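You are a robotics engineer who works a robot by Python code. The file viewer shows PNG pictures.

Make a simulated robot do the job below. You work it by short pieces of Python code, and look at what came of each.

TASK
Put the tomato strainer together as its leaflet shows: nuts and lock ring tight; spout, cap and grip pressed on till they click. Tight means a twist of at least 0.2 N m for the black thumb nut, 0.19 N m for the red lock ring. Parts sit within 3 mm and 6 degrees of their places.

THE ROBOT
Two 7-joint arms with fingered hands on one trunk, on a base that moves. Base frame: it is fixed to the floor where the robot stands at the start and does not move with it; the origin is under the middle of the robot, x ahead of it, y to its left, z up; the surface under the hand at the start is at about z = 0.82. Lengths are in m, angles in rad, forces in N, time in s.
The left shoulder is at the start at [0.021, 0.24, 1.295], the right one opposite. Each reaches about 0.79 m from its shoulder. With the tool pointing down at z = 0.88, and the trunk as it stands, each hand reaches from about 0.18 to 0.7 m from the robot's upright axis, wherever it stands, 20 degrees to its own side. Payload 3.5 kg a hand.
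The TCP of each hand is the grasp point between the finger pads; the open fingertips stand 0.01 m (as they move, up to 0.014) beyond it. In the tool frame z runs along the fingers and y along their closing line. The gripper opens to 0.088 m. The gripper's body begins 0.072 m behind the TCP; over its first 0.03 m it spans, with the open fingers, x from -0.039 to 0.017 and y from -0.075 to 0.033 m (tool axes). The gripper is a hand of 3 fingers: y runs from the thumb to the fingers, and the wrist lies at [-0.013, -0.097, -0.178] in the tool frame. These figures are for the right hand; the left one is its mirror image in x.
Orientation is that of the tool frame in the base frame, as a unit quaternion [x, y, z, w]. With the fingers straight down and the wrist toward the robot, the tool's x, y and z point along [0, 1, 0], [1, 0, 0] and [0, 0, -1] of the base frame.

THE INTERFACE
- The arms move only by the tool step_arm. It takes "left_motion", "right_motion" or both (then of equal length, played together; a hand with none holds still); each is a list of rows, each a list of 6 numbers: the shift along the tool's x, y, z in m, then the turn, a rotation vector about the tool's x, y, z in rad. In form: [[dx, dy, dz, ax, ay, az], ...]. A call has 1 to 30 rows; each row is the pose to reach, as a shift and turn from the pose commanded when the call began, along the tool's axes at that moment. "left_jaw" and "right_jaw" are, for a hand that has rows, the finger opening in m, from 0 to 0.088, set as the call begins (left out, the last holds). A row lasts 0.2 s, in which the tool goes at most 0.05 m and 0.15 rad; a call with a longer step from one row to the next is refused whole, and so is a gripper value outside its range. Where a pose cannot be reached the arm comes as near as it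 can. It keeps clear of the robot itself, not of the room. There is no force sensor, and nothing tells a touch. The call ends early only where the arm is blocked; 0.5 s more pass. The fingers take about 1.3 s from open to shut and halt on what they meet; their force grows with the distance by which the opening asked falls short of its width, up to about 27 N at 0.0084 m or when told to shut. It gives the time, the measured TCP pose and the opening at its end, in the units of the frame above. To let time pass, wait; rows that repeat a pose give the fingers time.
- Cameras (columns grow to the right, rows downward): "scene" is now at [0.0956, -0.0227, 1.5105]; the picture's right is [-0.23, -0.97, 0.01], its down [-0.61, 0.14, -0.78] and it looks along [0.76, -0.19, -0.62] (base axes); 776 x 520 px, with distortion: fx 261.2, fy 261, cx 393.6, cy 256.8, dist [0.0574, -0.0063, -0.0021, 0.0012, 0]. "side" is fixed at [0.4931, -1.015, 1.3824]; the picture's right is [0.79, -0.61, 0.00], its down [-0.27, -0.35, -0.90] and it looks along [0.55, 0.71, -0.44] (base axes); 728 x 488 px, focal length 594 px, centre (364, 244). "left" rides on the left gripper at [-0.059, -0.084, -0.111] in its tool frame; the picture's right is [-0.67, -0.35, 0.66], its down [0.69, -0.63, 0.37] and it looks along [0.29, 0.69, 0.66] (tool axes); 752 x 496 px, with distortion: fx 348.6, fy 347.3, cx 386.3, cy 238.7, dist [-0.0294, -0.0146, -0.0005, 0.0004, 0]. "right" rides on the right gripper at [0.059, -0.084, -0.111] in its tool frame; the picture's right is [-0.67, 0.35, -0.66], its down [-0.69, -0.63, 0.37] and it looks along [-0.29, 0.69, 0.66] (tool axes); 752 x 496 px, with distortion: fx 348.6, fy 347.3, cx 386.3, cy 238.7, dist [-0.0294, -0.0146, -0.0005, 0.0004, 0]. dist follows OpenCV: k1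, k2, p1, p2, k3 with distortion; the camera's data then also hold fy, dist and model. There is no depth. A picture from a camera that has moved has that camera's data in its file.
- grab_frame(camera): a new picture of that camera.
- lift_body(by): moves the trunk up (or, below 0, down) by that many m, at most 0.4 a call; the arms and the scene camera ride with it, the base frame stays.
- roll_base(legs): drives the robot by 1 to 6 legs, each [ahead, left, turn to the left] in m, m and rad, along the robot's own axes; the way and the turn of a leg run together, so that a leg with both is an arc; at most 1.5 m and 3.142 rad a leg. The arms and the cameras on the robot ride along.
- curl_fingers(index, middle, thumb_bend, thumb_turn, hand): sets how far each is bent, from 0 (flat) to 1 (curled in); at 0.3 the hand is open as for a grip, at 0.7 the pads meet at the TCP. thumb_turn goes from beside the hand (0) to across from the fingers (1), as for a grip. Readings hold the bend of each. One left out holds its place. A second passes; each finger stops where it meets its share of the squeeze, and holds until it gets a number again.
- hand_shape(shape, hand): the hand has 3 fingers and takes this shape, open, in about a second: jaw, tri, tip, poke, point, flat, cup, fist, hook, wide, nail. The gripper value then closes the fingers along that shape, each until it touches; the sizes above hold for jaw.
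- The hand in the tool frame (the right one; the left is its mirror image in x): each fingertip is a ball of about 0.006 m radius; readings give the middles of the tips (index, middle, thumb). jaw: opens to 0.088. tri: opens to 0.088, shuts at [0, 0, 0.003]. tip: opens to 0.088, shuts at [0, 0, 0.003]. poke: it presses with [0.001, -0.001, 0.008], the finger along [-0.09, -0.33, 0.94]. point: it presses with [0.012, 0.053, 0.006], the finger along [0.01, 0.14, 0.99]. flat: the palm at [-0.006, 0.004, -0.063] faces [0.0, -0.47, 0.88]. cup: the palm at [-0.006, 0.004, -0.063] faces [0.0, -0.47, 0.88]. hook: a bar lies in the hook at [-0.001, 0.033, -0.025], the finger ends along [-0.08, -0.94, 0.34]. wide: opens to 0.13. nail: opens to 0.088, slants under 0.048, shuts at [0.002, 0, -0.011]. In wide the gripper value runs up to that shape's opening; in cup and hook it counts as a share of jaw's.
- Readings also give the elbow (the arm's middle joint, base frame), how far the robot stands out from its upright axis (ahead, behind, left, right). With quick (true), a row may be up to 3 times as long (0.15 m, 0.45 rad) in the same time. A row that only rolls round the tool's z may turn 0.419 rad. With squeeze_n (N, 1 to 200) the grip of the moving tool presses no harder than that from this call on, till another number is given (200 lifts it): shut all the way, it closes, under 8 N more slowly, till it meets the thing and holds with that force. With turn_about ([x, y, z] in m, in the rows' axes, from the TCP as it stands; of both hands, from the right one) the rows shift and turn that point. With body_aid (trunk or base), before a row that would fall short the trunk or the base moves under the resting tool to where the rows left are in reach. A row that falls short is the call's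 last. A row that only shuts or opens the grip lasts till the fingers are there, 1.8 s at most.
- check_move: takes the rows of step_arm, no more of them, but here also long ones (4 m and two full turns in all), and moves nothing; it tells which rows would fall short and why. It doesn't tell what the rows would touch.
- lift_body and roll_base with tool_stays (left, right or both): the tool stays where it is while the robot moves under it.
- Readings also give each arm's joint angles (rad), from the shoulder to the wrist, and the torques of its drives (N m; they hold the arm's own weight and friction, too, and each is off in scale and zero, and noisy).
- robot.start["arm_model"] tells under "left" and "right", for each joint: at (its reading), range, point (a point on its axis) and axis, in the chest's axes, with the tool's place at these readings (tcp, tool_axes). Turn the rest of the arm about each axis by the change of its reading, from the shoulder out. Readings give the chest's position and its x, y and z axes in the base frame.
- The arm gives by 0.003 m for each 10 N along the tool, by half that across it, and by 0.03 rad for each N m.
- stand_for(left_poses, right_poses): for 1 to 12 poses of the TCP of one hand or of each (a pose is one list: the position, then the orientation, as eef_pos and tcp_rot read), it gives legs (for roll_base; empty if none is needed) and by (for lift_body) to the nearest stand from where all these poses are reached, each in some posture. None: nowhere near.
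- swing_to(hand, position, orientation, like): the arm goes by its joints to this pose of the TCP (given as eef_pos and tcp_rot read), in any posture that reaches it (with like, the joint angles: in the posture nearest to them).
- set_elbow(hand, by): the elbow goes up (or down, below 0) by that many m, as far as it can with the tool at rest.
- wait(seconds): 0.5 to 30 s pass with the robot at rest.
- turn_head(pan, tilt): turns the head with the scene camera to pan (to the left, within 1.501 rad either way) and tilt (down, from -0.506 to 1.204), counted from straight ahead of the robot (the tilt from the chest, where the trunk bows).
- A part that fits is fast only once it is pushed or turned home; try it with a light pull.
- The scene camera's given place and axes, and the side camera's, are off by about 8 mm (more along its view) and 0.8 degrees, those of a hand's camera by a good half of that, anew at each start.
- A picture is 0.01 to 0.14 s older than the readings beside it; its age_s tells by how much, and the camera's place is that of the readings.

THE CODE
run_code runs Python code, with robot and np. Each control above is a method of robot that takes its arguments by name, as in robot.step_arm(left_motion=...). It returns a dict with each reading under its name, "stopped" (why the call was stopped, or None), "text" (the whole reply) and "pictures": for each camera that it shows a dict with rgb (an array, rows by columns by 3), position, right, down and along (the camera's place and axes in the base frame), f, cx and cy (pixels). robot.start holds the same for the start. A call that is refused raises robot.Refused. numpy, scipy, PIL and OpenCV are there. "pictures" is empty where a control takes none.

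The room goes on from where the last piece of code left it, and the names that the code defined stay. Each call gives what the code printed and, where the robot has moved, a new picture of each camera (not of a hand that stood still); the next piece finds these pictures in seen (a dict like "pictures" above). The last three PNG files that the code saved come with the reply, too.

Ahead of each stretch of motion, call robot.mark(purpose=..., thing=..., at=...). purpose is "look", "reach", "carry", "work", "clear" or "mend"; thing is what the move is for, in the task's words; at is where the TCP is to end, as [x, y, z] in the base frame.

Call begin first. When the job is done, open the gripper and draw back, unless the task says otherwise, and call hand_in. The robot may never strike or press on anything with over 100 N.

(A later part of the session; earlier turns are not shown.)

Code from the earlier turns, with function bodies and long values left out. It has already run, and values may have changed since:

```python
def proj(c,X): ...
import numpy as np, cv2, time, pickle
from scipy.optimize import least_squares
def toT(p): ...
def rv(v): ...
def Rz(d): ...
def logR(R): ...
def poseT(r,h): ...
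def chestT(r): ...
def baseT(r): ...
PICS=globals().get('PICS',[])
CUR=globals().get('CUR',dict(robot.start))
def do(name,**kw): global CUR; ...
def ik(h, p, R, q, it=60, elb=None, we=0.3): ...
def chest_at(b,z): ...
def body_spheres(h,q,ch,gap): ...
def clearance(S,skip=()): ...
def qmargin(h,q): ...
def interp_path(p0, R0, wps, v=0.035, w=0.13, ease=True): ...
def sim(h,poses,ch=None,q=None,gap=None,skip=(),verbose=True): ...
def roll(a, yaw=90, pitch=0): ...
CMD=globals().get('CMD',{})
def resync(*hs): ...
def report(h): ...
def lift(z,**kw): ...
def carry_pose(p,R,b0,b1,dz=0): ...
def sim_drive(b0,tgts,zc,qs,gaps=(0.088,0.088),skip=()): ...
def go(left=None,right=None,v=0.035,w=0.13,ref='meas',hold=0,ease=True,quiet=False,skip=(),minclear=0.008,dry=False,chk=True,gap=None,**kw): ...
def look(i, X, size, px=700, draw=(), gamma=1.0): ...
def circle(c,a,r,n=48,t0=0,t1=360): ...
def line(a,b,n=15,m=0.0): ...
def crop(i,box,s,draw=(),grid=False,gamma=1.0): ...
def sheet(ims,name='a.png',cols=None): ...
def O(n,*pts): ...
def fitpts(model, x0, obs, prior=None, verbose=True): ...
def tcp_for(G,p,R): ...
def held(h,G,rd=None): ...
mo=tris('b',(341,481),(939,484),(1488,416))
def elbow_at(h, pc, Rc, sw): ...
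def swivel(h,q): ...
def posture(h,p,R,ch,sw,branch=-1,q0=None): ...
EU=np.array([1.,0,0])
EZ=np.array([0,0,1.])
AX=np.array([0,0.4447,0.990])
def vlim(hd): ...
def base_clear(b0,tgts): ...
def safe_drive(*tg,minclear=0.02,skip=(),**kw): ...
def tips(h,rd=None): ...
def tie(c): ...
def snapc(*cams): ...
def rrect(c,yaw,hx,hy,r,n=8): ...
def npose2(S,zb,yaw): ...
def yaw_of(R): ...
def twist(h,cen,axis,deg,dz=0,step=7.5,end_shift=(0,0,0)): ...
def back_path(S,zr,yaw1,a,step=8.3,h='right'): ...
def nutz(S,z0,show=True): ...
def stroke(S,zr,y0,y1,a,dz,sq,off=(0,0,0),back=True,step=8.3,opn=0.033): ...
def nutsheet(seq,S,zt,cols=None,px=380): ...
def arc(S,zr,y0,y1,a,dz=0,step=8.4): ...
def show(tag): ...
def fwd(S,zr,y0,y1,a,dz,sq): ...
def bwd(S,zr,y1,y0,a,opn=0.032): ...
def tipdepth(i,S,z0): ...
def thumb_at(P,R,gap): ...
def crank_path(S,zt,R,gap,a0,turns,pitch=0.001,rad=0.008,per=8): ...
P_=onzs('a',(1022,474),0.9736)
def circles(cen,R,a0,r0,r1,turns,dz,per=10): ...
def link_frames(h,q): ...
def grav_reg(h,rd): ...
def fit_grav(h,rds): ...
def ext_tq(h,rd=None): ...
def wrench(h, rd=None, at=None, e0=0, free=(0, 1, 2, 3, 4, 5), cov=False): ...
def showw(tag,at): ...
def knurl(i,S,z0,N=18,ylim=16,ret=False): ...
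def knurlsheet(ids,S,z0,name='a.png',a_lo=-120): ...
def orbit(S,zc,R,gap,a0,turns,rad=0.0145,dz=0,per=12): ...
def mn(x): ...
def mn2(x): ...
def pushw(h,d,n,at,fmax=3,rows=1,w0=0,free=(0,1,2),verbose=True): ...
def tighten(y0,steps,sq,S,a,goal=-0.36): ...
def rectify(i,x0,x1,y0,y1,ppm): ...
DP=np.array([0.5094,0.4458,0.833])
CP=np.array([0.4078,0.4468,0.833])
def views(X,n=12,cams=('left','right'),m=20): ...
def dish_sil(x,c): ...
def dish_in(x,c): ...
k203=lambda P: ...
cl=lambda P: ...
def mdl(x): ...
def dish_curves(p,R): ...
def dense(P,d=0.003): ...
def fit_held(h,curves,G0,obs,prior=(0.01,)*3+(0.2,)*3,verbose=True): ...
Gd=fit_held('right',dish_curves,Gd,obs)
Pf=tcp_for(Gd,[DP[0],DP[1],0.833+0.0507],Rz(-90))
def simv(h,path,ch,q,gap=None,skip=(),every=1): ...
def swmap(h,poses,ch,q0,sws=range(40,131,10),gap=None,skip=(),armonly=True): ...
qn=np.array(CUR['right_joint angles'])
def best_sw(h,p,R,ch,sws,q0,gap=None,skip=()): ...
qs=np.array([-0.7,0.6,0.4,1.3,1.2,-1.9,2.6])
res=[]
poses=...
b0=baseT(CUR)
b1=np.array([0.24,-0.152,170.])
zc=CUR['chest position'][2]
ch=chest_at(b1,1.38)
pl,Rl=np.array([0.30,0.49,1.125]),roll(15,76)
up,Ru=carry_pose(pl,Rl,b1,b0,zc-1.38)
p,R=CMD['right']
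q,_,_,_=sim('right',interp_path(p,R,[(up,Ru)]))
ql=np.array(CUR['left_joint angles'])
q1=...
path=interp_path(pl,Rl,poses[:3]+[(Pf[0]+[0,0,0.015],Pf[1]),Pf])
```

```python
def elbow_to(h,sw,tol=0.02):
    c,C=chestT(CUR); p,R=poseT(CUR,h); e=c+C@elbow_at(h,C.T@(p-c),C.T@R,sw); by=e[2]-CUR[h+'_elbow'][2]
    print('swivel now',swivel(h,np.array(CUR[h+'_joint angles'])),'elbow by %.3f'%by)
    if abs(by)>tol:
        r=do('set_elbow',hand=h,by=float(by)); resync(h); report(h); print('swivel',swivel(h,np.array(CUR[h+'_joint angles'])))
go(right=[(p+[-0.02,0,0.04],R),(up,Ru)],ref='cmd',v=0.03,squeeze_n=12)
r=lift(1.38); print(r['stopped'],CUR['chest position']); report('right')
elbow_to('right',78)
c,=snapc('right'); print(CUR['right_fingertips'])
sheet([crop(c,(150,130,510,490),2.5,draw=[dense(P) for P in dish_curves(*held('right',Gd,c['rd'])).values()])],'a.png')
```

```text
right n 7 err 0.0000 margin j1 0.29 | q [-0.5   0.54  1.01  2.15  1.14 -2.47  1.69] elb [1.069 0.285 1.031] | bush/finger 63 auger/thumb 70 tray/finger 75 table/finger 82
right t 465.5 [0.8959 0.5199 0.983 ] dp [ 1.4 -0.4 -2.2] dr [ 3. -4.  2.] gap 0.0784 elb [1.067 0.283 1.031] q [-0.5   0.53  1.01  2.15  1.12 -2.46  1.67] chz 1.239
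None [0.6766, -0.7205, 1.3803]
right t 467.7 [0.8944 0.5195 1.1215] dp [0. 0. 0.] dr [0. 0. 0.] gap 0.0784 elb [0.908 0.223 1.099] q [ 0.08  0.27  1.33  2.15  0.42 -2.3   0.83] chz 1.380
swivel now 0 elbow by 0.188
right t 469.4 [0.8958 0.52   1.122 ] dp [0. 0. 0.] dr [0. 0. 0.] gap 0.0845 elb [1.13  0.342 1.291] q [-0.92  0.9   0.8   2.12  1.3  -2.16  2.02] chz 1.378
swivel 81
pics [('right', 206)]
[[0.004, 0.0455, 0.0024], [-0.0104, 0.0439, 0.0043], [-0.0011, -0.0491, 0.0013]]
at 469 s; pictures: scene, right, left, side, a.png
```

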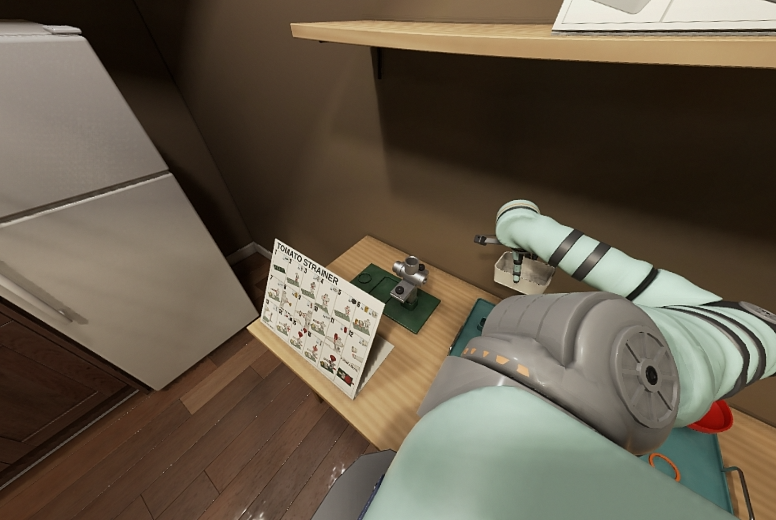

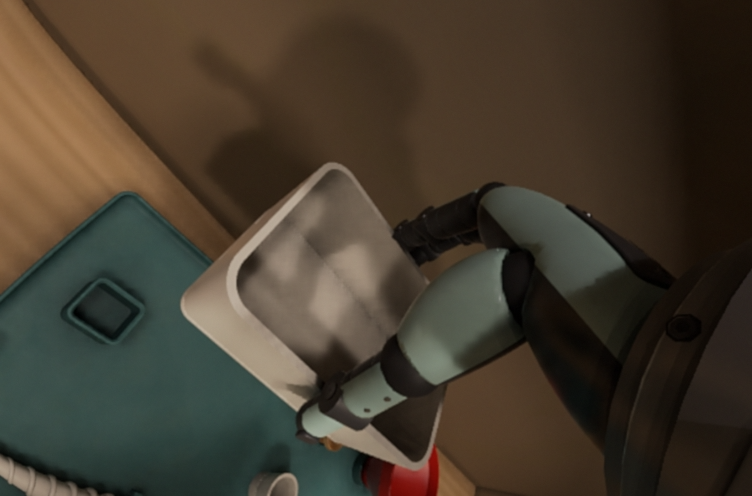

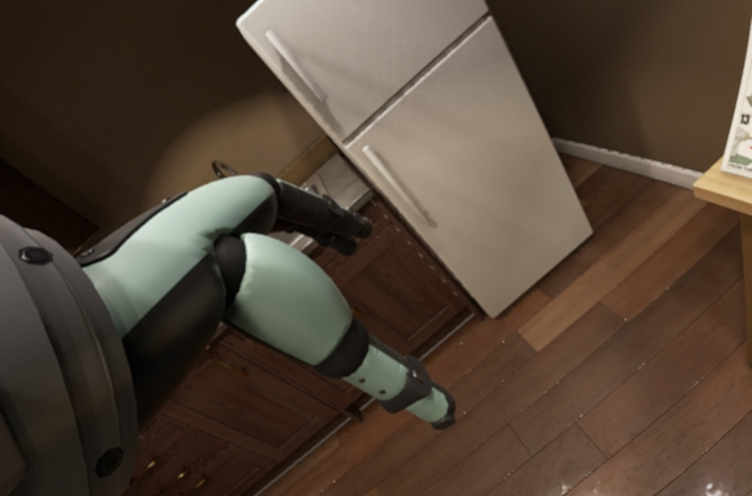

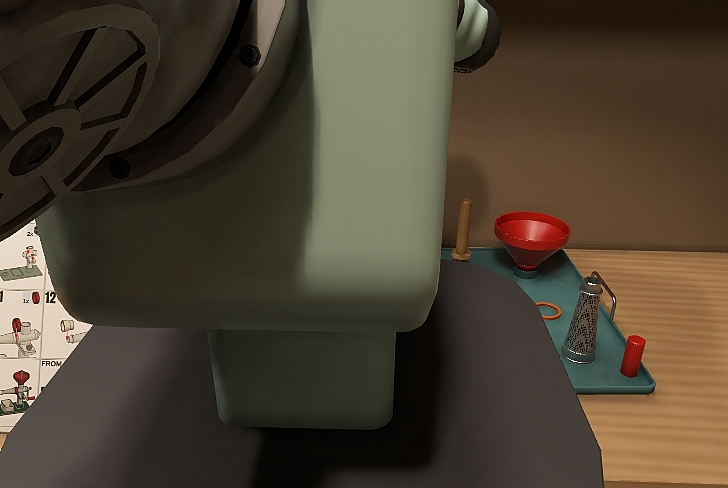

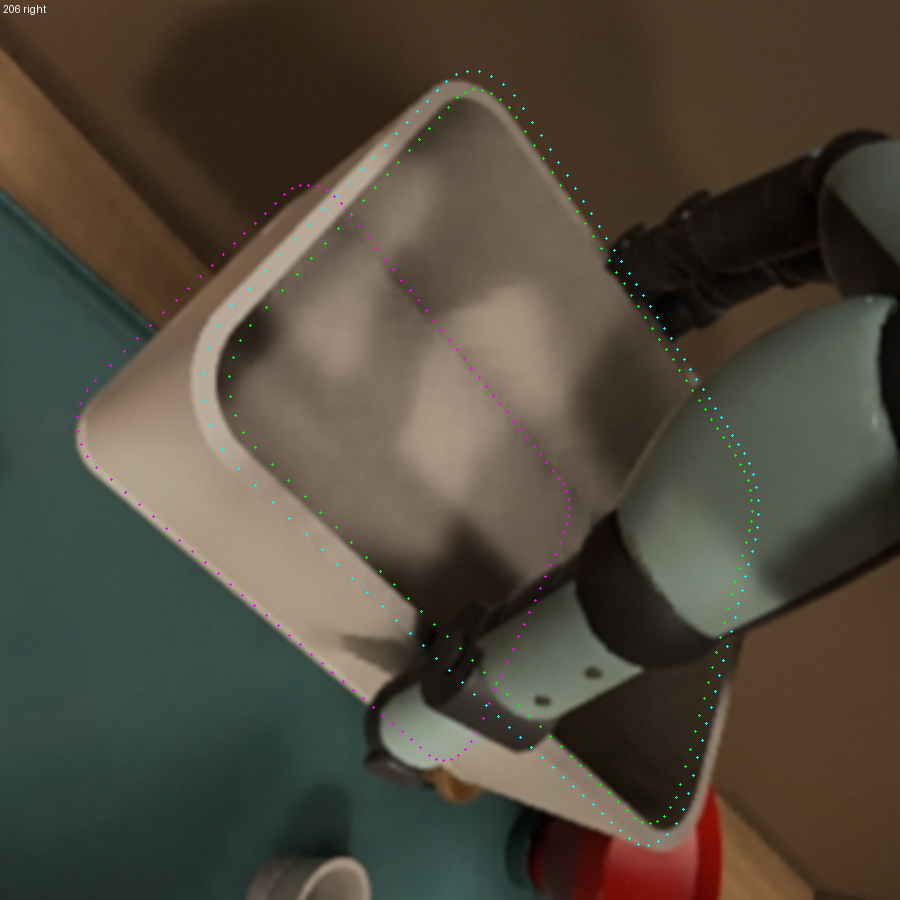

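```python
obs=[('o',o) for o in O('a',(191,382),(222,305),(320,210),(432,90),(460,80),(500,101),(560,184),(665,851),(698,815),(728,690))]
obs+=[('i',o) for o in O('a',(217,385),(245,315),(345,213),(463,97),(270,475),(370,567),(660,827))]
obs+=[('b',o) for o in O('a',(76,435),(150,338),(250,240),(140,513),(250,605),(340,680))]
Gd2=fit_held('right',dish_curves,Gd,obs)
print('change',np.round((Gd2[0]-Gd[0])*1e3,1),np.round(np.degrees(logR(Gd2[1]@Gd[1].T)),1))
p_,R_=held('right',Gd2); print((tips('right')-p_)@R_)
p_,R_=held('right',Gd,PICS[205]['rd']); print((tips('right',PICS[205]['rd'])-p_)@R_)
print(np.round(wrench('right',free=(0,1,2))[:3],1))
```

```text
fit [ 0.0001 -0.0003  0.0002  0.0095 -0.0485  0.0016] sd [0.06 0.1  0.15 2.14 1.97 2.18] res [-0.3  0.3 -1.5 -0.3 -0.4 -0.3 -0.3  0.6  0.8 -0.  -0.2  1.4 -0.3 -0.1  0.4  0.2 -0.7  1.3  0.9  0.4 -0.5 -0.5 -0.5]
in hand [-0.003  -0.0012 -0.0046] world [0.8971 0.5187 1.1252] axes [[0.995, -0.05, 0.081], [0.051, 0.999, -0.0], [-0.081, 0.005, 0.997]]
change [ 0.1 -0.3  0.2] [ 0.5 -2.8  0.1]
[[-0.005   0.0468 -0.008 ]
 [ 0.0095  0.045  -0.0072]
 [-0.0013 -0.0479 -0.0062]]
[[-0.0049  0.0483 -0.0096]
 [ 0.009   0.0451 -0.0074]
 [-0.0027 -0.0488 -0.0073]]
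[ 0.5 -0.8  2. ]
at 469 s; pictures: none, as the robot has not moved
```

```python
Gd=Gd2
Pf=tcp_for(Gd,[DP[0],DP[1],0.833+0.0507],Rz(-90))
wps=[(np.array([0.42,0.46,1.02]),roll(15,35)),(np.array([0.458,0.45,0.97]),roll(14,17)),(Pf[0]+[-0.032,0,0.04],Rz(5)@Pf[1]),(Pf[0]+[-0.014,0,0.018],Pf[1])]
qq=np.array(CUR['right_joint angles']); sim('right',interp_path(pl,Rl,wps),chest_at(b1,1.378),qq)
safe_drive(b1); print(CUR['t'],CUR['right_fingertips'],CUR['right_finger_gap'])
go(right=wps,ref='cmd',w=0.14)
c,=snapc('right'); print(CUR['right_fingertips'])
FR=cl(rrect([DP[0],DP[1],0.837],90,0.058,0.0397,0.012))
sheet([crop(c,(100,110,520,496),2.5,draw=[dense(P) for P in dish_curves(*held('right',Gd,c['rd'])).values()]+[dense(FR)],gamma=0.7)],'a.png')
```

```text
right n 12 err 0.0000 margin j1 0.22 | q [-0.72  0.62  0.62  1.25  1.13 -2.    2.68] elb [0.482 0.223 1.196] | hTube/finger 12 hCollar/finger 27 postP/finger 34 postS/finger 39
drive left fridge/finger 93 table/thumb 621 leaflet/finger 629
drive right hNeck/thumb 69 wall/finger 88 hCollar/thumb 101
base margin -0.002
base [  0.2357  -0.1541 170.5209]
473.5 [[0.0037, 0.0454, 0.0028], [-0.0092, 0.0441, 0.0041], [-0.0011, -0.0489, 0.0022]] 0.0777
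right n 11 err 0.0000 margin j1 0.22 | q [-0.71  0.61  0.65  1.24  1.12 -1.98  2.65] elb [0.475 0.221 1.196] | hTube/finger 13 hCollar/finger 28 postP/finger 35 leaflet/fore 40
right t 476.1 [0.4931 0.4487 0.8971] dp [-3.5  0.9  0.4] dr [1. 1. 3.] gap 0.0776 elb [0.467 0.216 1.186] q [-0.67  0.56  0.71  1.25  1.05 -2.01  2.62] chz 1.379
pics [('right', 207)]
[[0.005, 0.0449, 0.0035], [-0.0091, 0.0438, 0.0039], [-0.0011, -0.0489, 0.0022]]
at 476 s; pictures: scene, right, left, side, a.png
```

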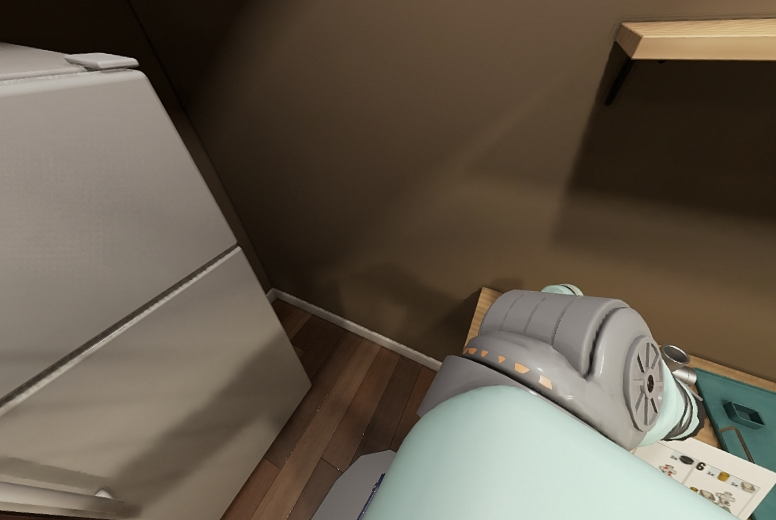

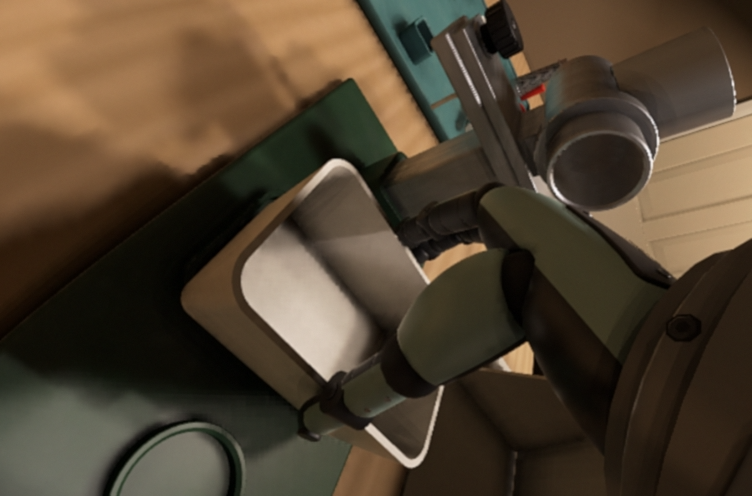

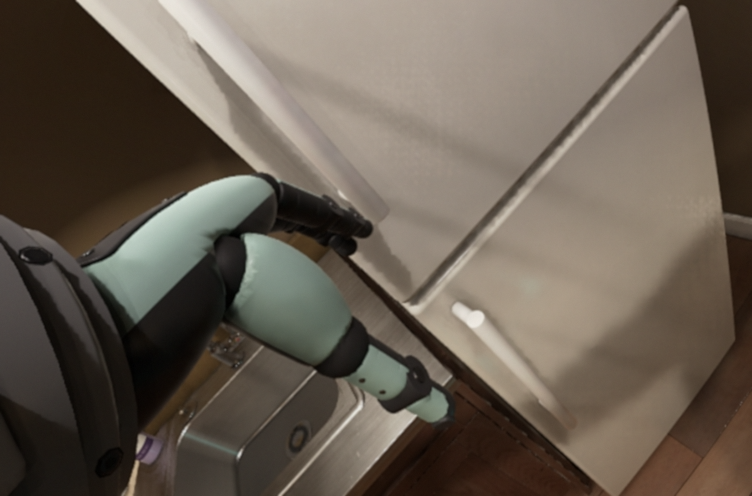

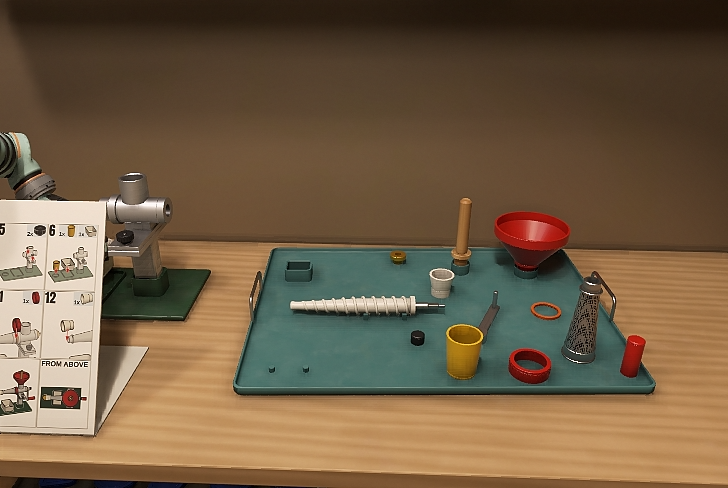

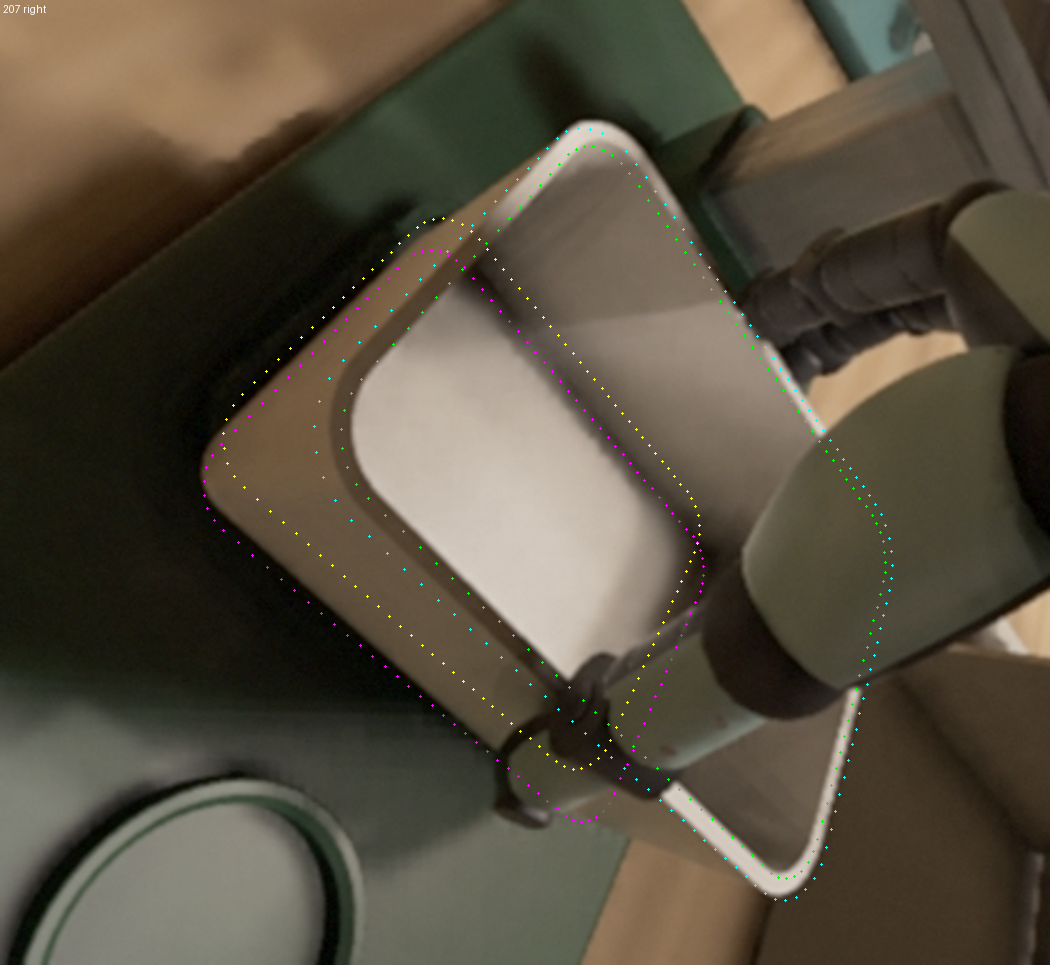

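```python
RI=circle([CP[0],CP[1],0.837],EZ,0.025,60)
mo=[circle(P_(0.5563),EU,0.0174,60),circle(P_(0.5563),EU,0.0204,60),circle(P_(0.5767),EU,0.0252,60)]
sheet([crop(207,(140,140,370,370),4,draw=[dense(FR)],gamma=0.35),crop(207,(70,380,300,496),4,draw=[RI],gamma=0.6)],'b.png')
sheet([crop(207,(510,30,750,230),4,draw=mo,gamma=0.7),crop(207,(150,130,510,490),2.5,gamma=0.7)],'a.png')
```

```text
Traceback (most recent call last):
  File "code205", line 2, in <module>
    mo=[circle(P_(0.5563),EU,0.0174,60),circle(P_(0.5563),EU,0.0204,60),circle(P_(0.5767),EU,0.0252,60)]
               ~~^^^^^^^^
TypeError: 'numpy.ndarray' object is not callable
at 476 s; pictures: none, as the robot has not moved
```

```python
print(AX)
def AXP(u): return np.array([u,0.4447,0.990])
mo=[circle(AXP(0.5563),EU,0.0174,60),circle(AXP(0.5563),EU,0.0204,60),circle(AXP(0.5767),EU,0.0252,60)]
sheet([crop(207,(140,140,370,370),4,draw=[dense(FR)],gamma=0.35),crop(207,(70,380,300,496),4,draw=[RI],gamma=0.6)],'b.png')
sheet([crop(207,(510,30,735,230),4,draw=mo,gamma=0.7),crop(207,(150,130,510,490),2.5,gamma=0.7)],'a.png')
```

```text
[0.     0.4447 0.99  ]
at 476 s; pictures: b.png, a.png
```

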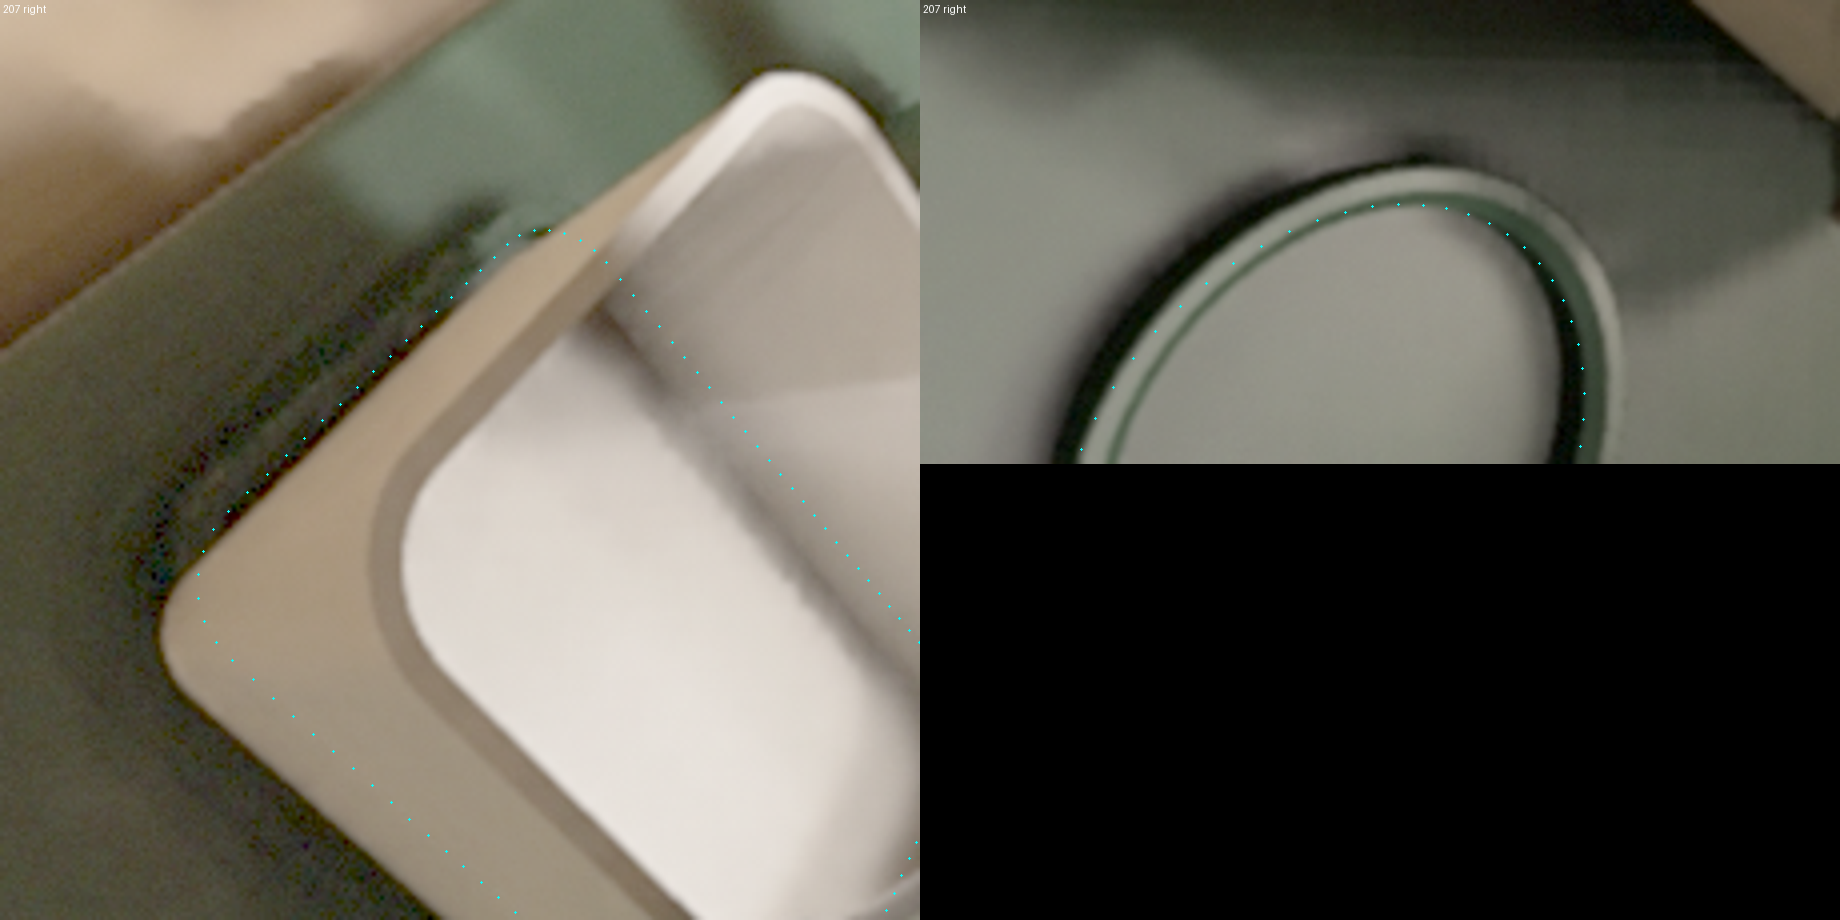

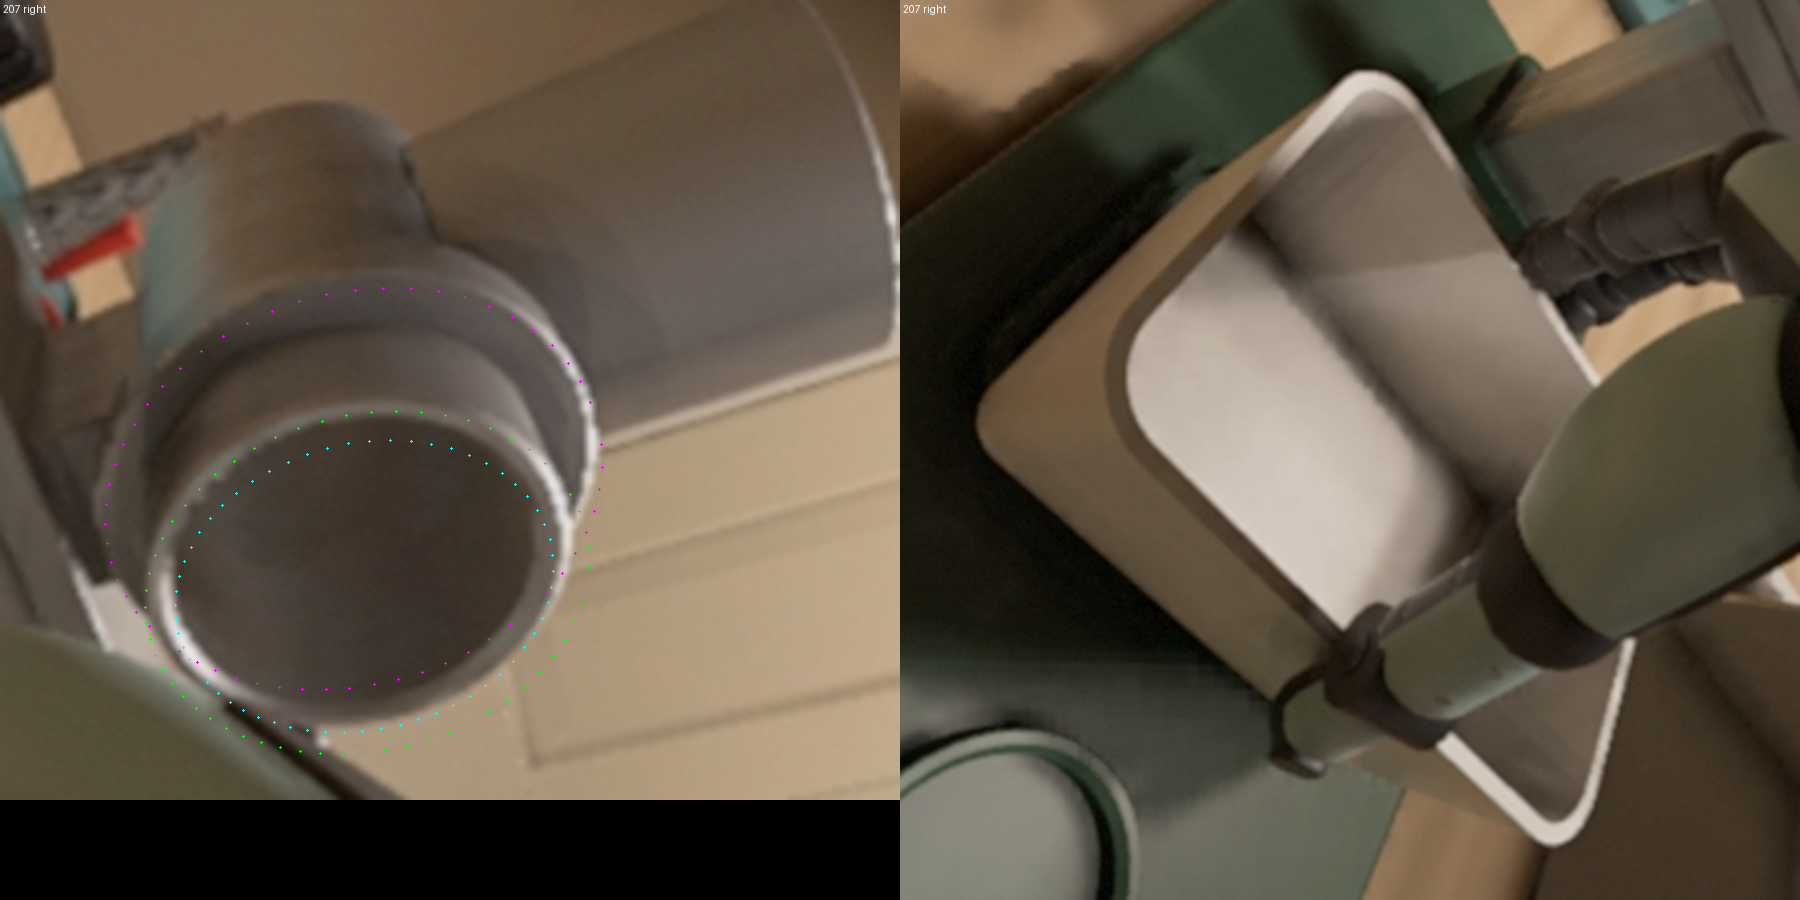

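```python
o207=[('ri',o) for o in O('b',(1096,450),(1150,340),(1250,238),(1350,190),(1440,180),(1520,200),(1585,262),(1615,350),(1612,440))]
o207+=[('fr',o) for o in O('b',(200,497),(280,422),(360,350),(440,278),(495,228))]
o207+=[('be',o) for o in O('b',(10,345),(200,212),(400,62))]
oD=[('o',o) for o in O('a',(1106,380),(1135,305),(1235,198),(1340,81),(1368,70),(1410,93),(1470,188),(1560,326),(1150,477),(1250,572),(1480,790),(1552,847),(1587,812),(1622,690))]
oD+=[('i',o) for o in O('a',(1127,380),(1155,312),(1372,90),(1170,462),(1270,559),(1480,762),(1552,822),(1600,700))]
oD+=[('b',o) for o in O('a',(976,425),(1050,331),(1150,234),(1040,505),(1150,597),(1240,670))]
oM=[('mo',o) for o in O('a',(380,402),(250,437),(160,530),(572,540),(520,655),(440,708),(340,727),(500,427))]+[('mi',o) for o in O('a',(380,417),(260,453),(180,560),(536,540),(490,640),(350,699),(220,670),(490,453))]
Gd3=fit_held('right',dish_curves,Gd,oD)
print('change',np.round((Gd3[0]-Gd[0])*1e3,1),np.round(np.degrees(logR(Gd3[1]@Gd[1].T)),1))
p_,R_=held('right',Gd3); print((tips('right')-p_)@R_)
Xq=np.array([0.47,0.44,0.835])
sheet([look(i,Xq,0.21,900,gamma=0.5) for i in (140,198,78,183)],'c.png',2)
```

```text
fit [-0.0001  0.0005 -0.0002 -0.0059  0.0366 -0.0008] sd [0.09 0.1  0.18 2.16 2.34 1.87] res [-1.5 -1.4 -0.6  1.4  0.9  0.3 -1.1 -1.1 -0.5 -0.2  0.5  0.7  0.6  1.2  0.5  1.4  0.2  0.3  0.4  0.4 -0.6 -2.6  1.3 -0.3 -0.7  0.1 -0.7 -2.1]
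in hand [-0.003  -0.0007 -0.0048] world [0.4946 0.4471 0.9005] axes [[0.005, -0.999, -0.037], [1.0, 0.005, 0.006], [-0.005, -0.037, 0.999]]
change [-0.1  0.5 -0.2] [-0.3  2.1 -0. ]
[[-0.0054  0.0456 -0.01  ]
 [ 0.0084  0.0444 -0.0072]
 [-0.001  -0.0482 -0.0071]]
at 476 s; pictures: c.png
```

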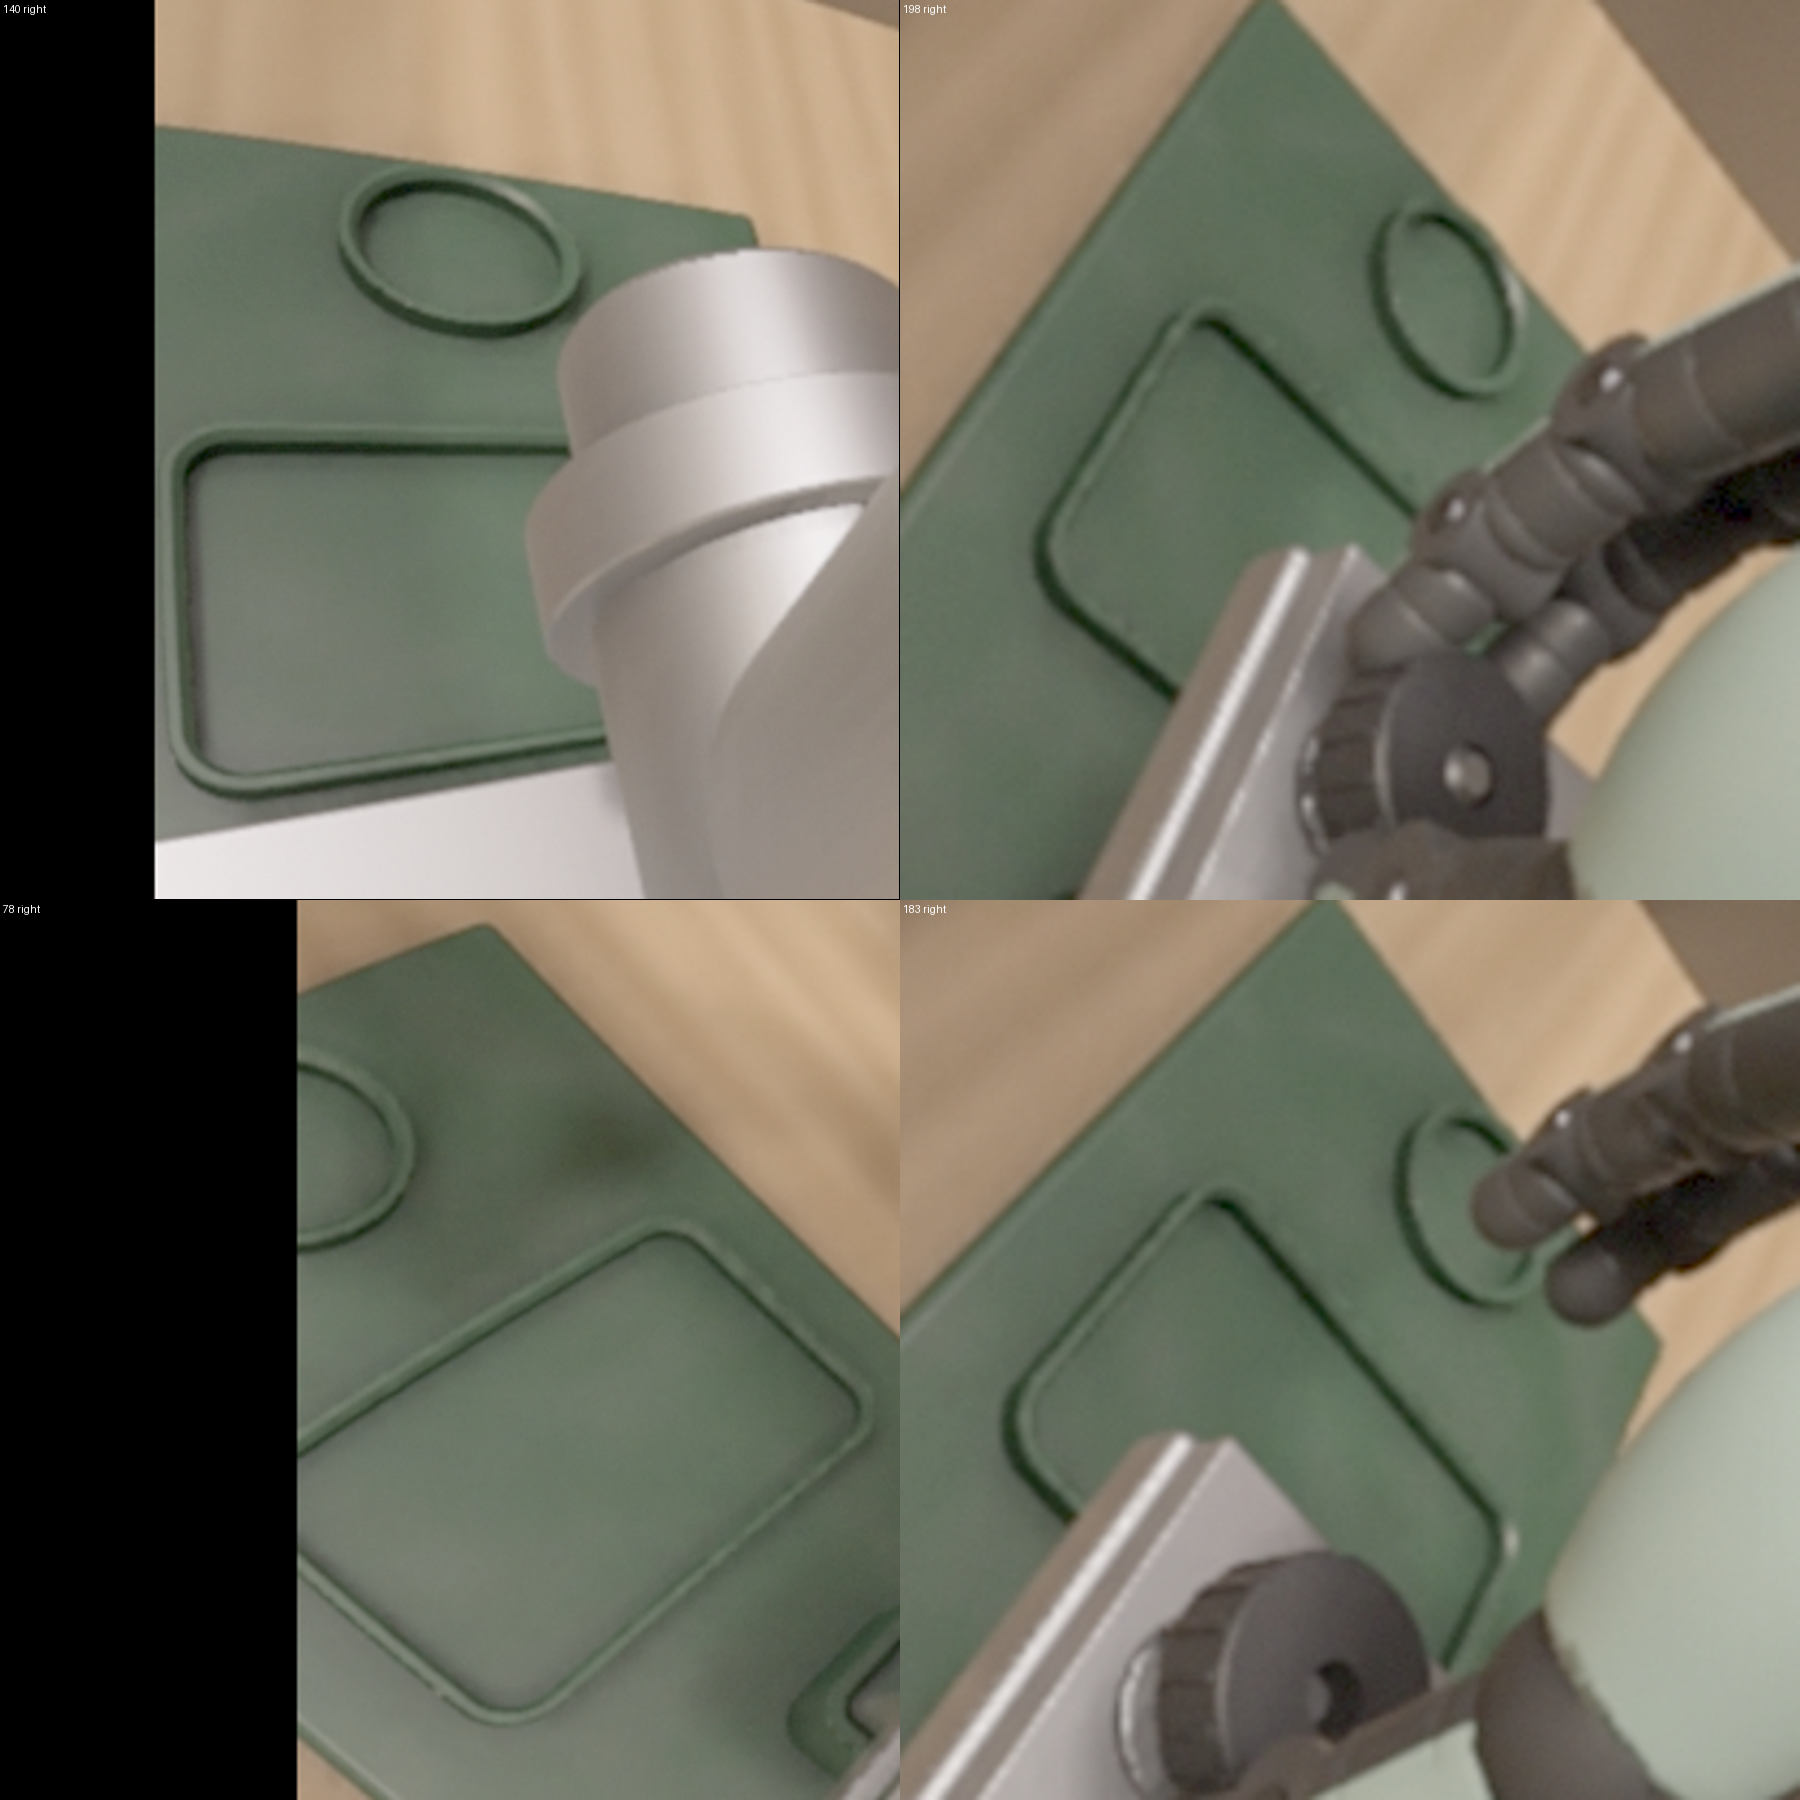

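```python
def cdist(p,u):
    a=p[:-1];d=p[1:]-a;t=np.clip(((u-a)*d).sum(1)/((d*d).sum(1)+1e-12),0,1); e=u-a-t[:,None]*d; k=np.argmin((e*e).sum(1))
    return np.sign(d[k,0]*e[k,1]-d[k,1]*e[k,0])*np.linalg.norm(e[k])
def fitj(model,x0,obs,prior,st=0.0013,sr=0.003,sg=0.5,verbose=True):
    # as fitpts, each picture may see the world shifted and turned a little (about its camera)
    ids_=list(dict.fromkeys(o[1][0] for o in obs)); n=len(x0); x0=np.array(x0,float)
    def res(z):
        M=model(z[:n]); r=[]; cache={}
        for nm,(i,u) in obs:
            if (nm,i) not in cache:
                k=n+6*ids_.index(i); c=PICS[i]; X=M[nm](c) if callable(M[nm]) else M[nm]
                cache[nm,i]=proj(c,(np.atleast_2d(X)-c['position'])@rv(z[k+3:k+6]).T+c['position']+z[k:k+3])
            p=cache[nm,i]
            if len(p)==1: r+=list(p[0]-u)
            else: r.append(cdist(p,u))
        r=np.array(r)/sg; res.r=r*sg; r=np.sign(r)*np.sqrt(8*(np.sqrt(1+(r/2)**2)-1))
        return np.r_[r,(z[:n]-x0)/np.array(prior),z[n:]/np.tile([st]*3+[sr]*3,len(ids_))]
    s=least_squares(res,np.r_[x0,np.zeros(6*len(ids_))],x_scale=1e-3); res(s.x)
    sd=np.sqrt(np.diag(np.linalg.pinv(s.jac.T@s.jac))); off={i:s.x[n+6*k:n+6*k+6] for k,i in enumerate(ids_)}
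    if verbose:
        print('fit',s.x[:n],'sd',np.round(sd[:n]*1e3,2),'rms %.2f max %.1f'%(np.sqrt(np.mean(res.r**2)),np.abs(res.r).max())); print({i:np.round(o*1e3,1).tolist() for i,o in off.items()})
    return s.x[:n],off
def seen_at(i,off,X): c=PICS[i]; o=off[i]; return rv(o[3:])@(np.array(X)-c['position'])+c['position']+o[:3]
oB=o207+[('fr',o) for o in O('c',(250,436),(400,436),(540,437),(174,500),(176,620),(179,720),(300,777),(450,753),(590,731), (1140,385),(1085,480),(1260,350),(1380,468),(1090,608),(1150,664), (350,1412),(480,1330),(610,1247),(720,1262),(820,1350),(820,1470),(700,1575),(580,1680),(420,1670),(330,1590), (1140,1260),(1060,1355),(1290,1262),(1450,1446),(1490,1605),(1060,1490))]
oB+=[('ri',o) for o in O('c',(430,175),(350,230),(385,292),(480,320),(570,272),(520,198), (1392,270),(1430,210),(1495,255),(1517,330),(1485,387),(1425,355), (320,1062),(385,1105),(402,1160),(370,1213),(310,1238), (1415,1180),(1450,1113),(1440,1262),(1500,1293))]
def mdl(x):
    Rb=Rz(x[3]*100); c=np.array(x[:3])
    return dict(fr=cl(rrect(c,90+x[3]*100,x[4],x[5],0.0125)),ri=cl(circle(c+Rb@[x[6],x[7],0],EZ,x[8],60)),be=line(c+Rb@[-0.14,x[9],-0.004],c+Rb@[0.18,x[9],-0.004]))
xb,off=fitj(mdl,[0.5094,0.4455,0.837,0,0.058,0.04,-0.101,0,0.025,0.085],oB,[.01,.01,.003,.01,.01,.01,.01,.0005,.01,.02])
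print(seen_at(207,off,xb[:3]))
xm=fitpts(lambda x:dict(mo=cl(circle(x[:3],EU,0.0204,60)),mi=cl(circle(x[:3],EU,x[3],60))),[0.5563,0.4447,0.99,0.0174],oM)
```

```text
fit [ 0.5088  0.4469  0.8397 -0.0036  0.0596  0.0394 -0.0996  0.      0.0248  0.0831] sd [0.76 0.75 1.21 1.58 0.29 0.19 0.46 0.27 0.15 0.45] rms 0.66 max 2.7
{207: [1.0, 1.8, 3.2, -2.9, -0.9, 1.1], 140: [-1.5, 0.5, -0.9, 1.6, -0.2, -2.7], 198: [-0.1, -0.3, -1.0, -1.3, -1.5, -1.2], 78: [0.2, -1.0, -0.7, -2.8, -0.3, 2.4], 183: [0.4, -0.9, -0.1, -0.7, 0.2, 2.8]}
[0.5101 0.4483 0.8432]
fit [0.565  0.4426 0.9895 0.0175] sd [0.65 0.37 0.08 0.11] res [ 1.4  0.6 -0.2 -0.3 -0.7 -0.9 -0.3  0.6 -1.6 -0.9  0.2  0.4  1.   1.5  0.  -0.5]
at 476 s; pictures: none, as the robot has not moved
```

```python
Gd=Gd3
def move_held(h,G,p,R,rd=None):
    # commanded pose that brings the held thing from where it is seen (reading rd) to p,R
    t,T=poseT(rd or CUR,h); t1,T1=tcp_for(G,p,R); c,C=CMD[h]
    return c+(t1-t),T1@T.T@C
tg=move_held('right',Gd,[0.5101,0.4483,0.8465+0.0507],Rz(-90.3))
print(tg[0]-CMD['right'][0])
go(right=[tg],ref='cmd',v=0.008,minclear=0.003)
w0=wrench('right',free=(0,1,2))[:3]; print(np.round(w0,1))
c,=snapc('right')
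pushw('right',[0,0,-0.015],6,None,fmax=2.5,w0=w0)
c2,=snapc('right'); print(held('right',Gd)[0])
sheet([crop(i,(130,130,490,490),2.5,draw=[dense(P) for P in dish_curves(*held('right',Gd,i['rd'])).values()],gamma=0.4) for i in (c,c2)],'a.png')
```

```text
[ 0.0155  0.001  -0.0034]
right n 2 err 0.0000 margin j7 0.42 | q [-0.67  0.59  0.72  1.15  1.06 -1.97  2.54] elb [0.466 0.222 1.189] | hTube/finger 4 hCollar/finger 18 postP/finger 20 postS/finger 24
right t 477.7 [0.5099 0.4498 0.8936] dp [-2.2  0.9  0.3] dr [3. 0. 3.] gap 0.0822 elb [0.467 0.221 1.193] q [-0.67  0.59  0.72  1.16  1.06 -1.97  2.54] chz 1.379
[-0.5 -0.5  2.1]
pics [('right', 208)]
0 moved [-0.7  0.5 -5. ] F [0.1 0.2 0.1] gap 0.0784
1 moved [-1.8  1.8 -7.2] F [ 0.3 -0.2 -0.2] gap 0.0788
2 moved [-1.6  0.4 -7.2] F [-0.7  1.2 -1.4] gap 0.0781
3 moved [ -1.   -0.8 -10.8] F [-1.2  1.9 -2.4] gap 0.0781
4 moved [ -1.9   0.8 -13.5] F [-2.1  0.6 -2.5] gap 0.0782
pics [('right', 209)]
[0.5104 0.4481 0.8861]
at 481 s; pictures: scene, right, side, a.png
```

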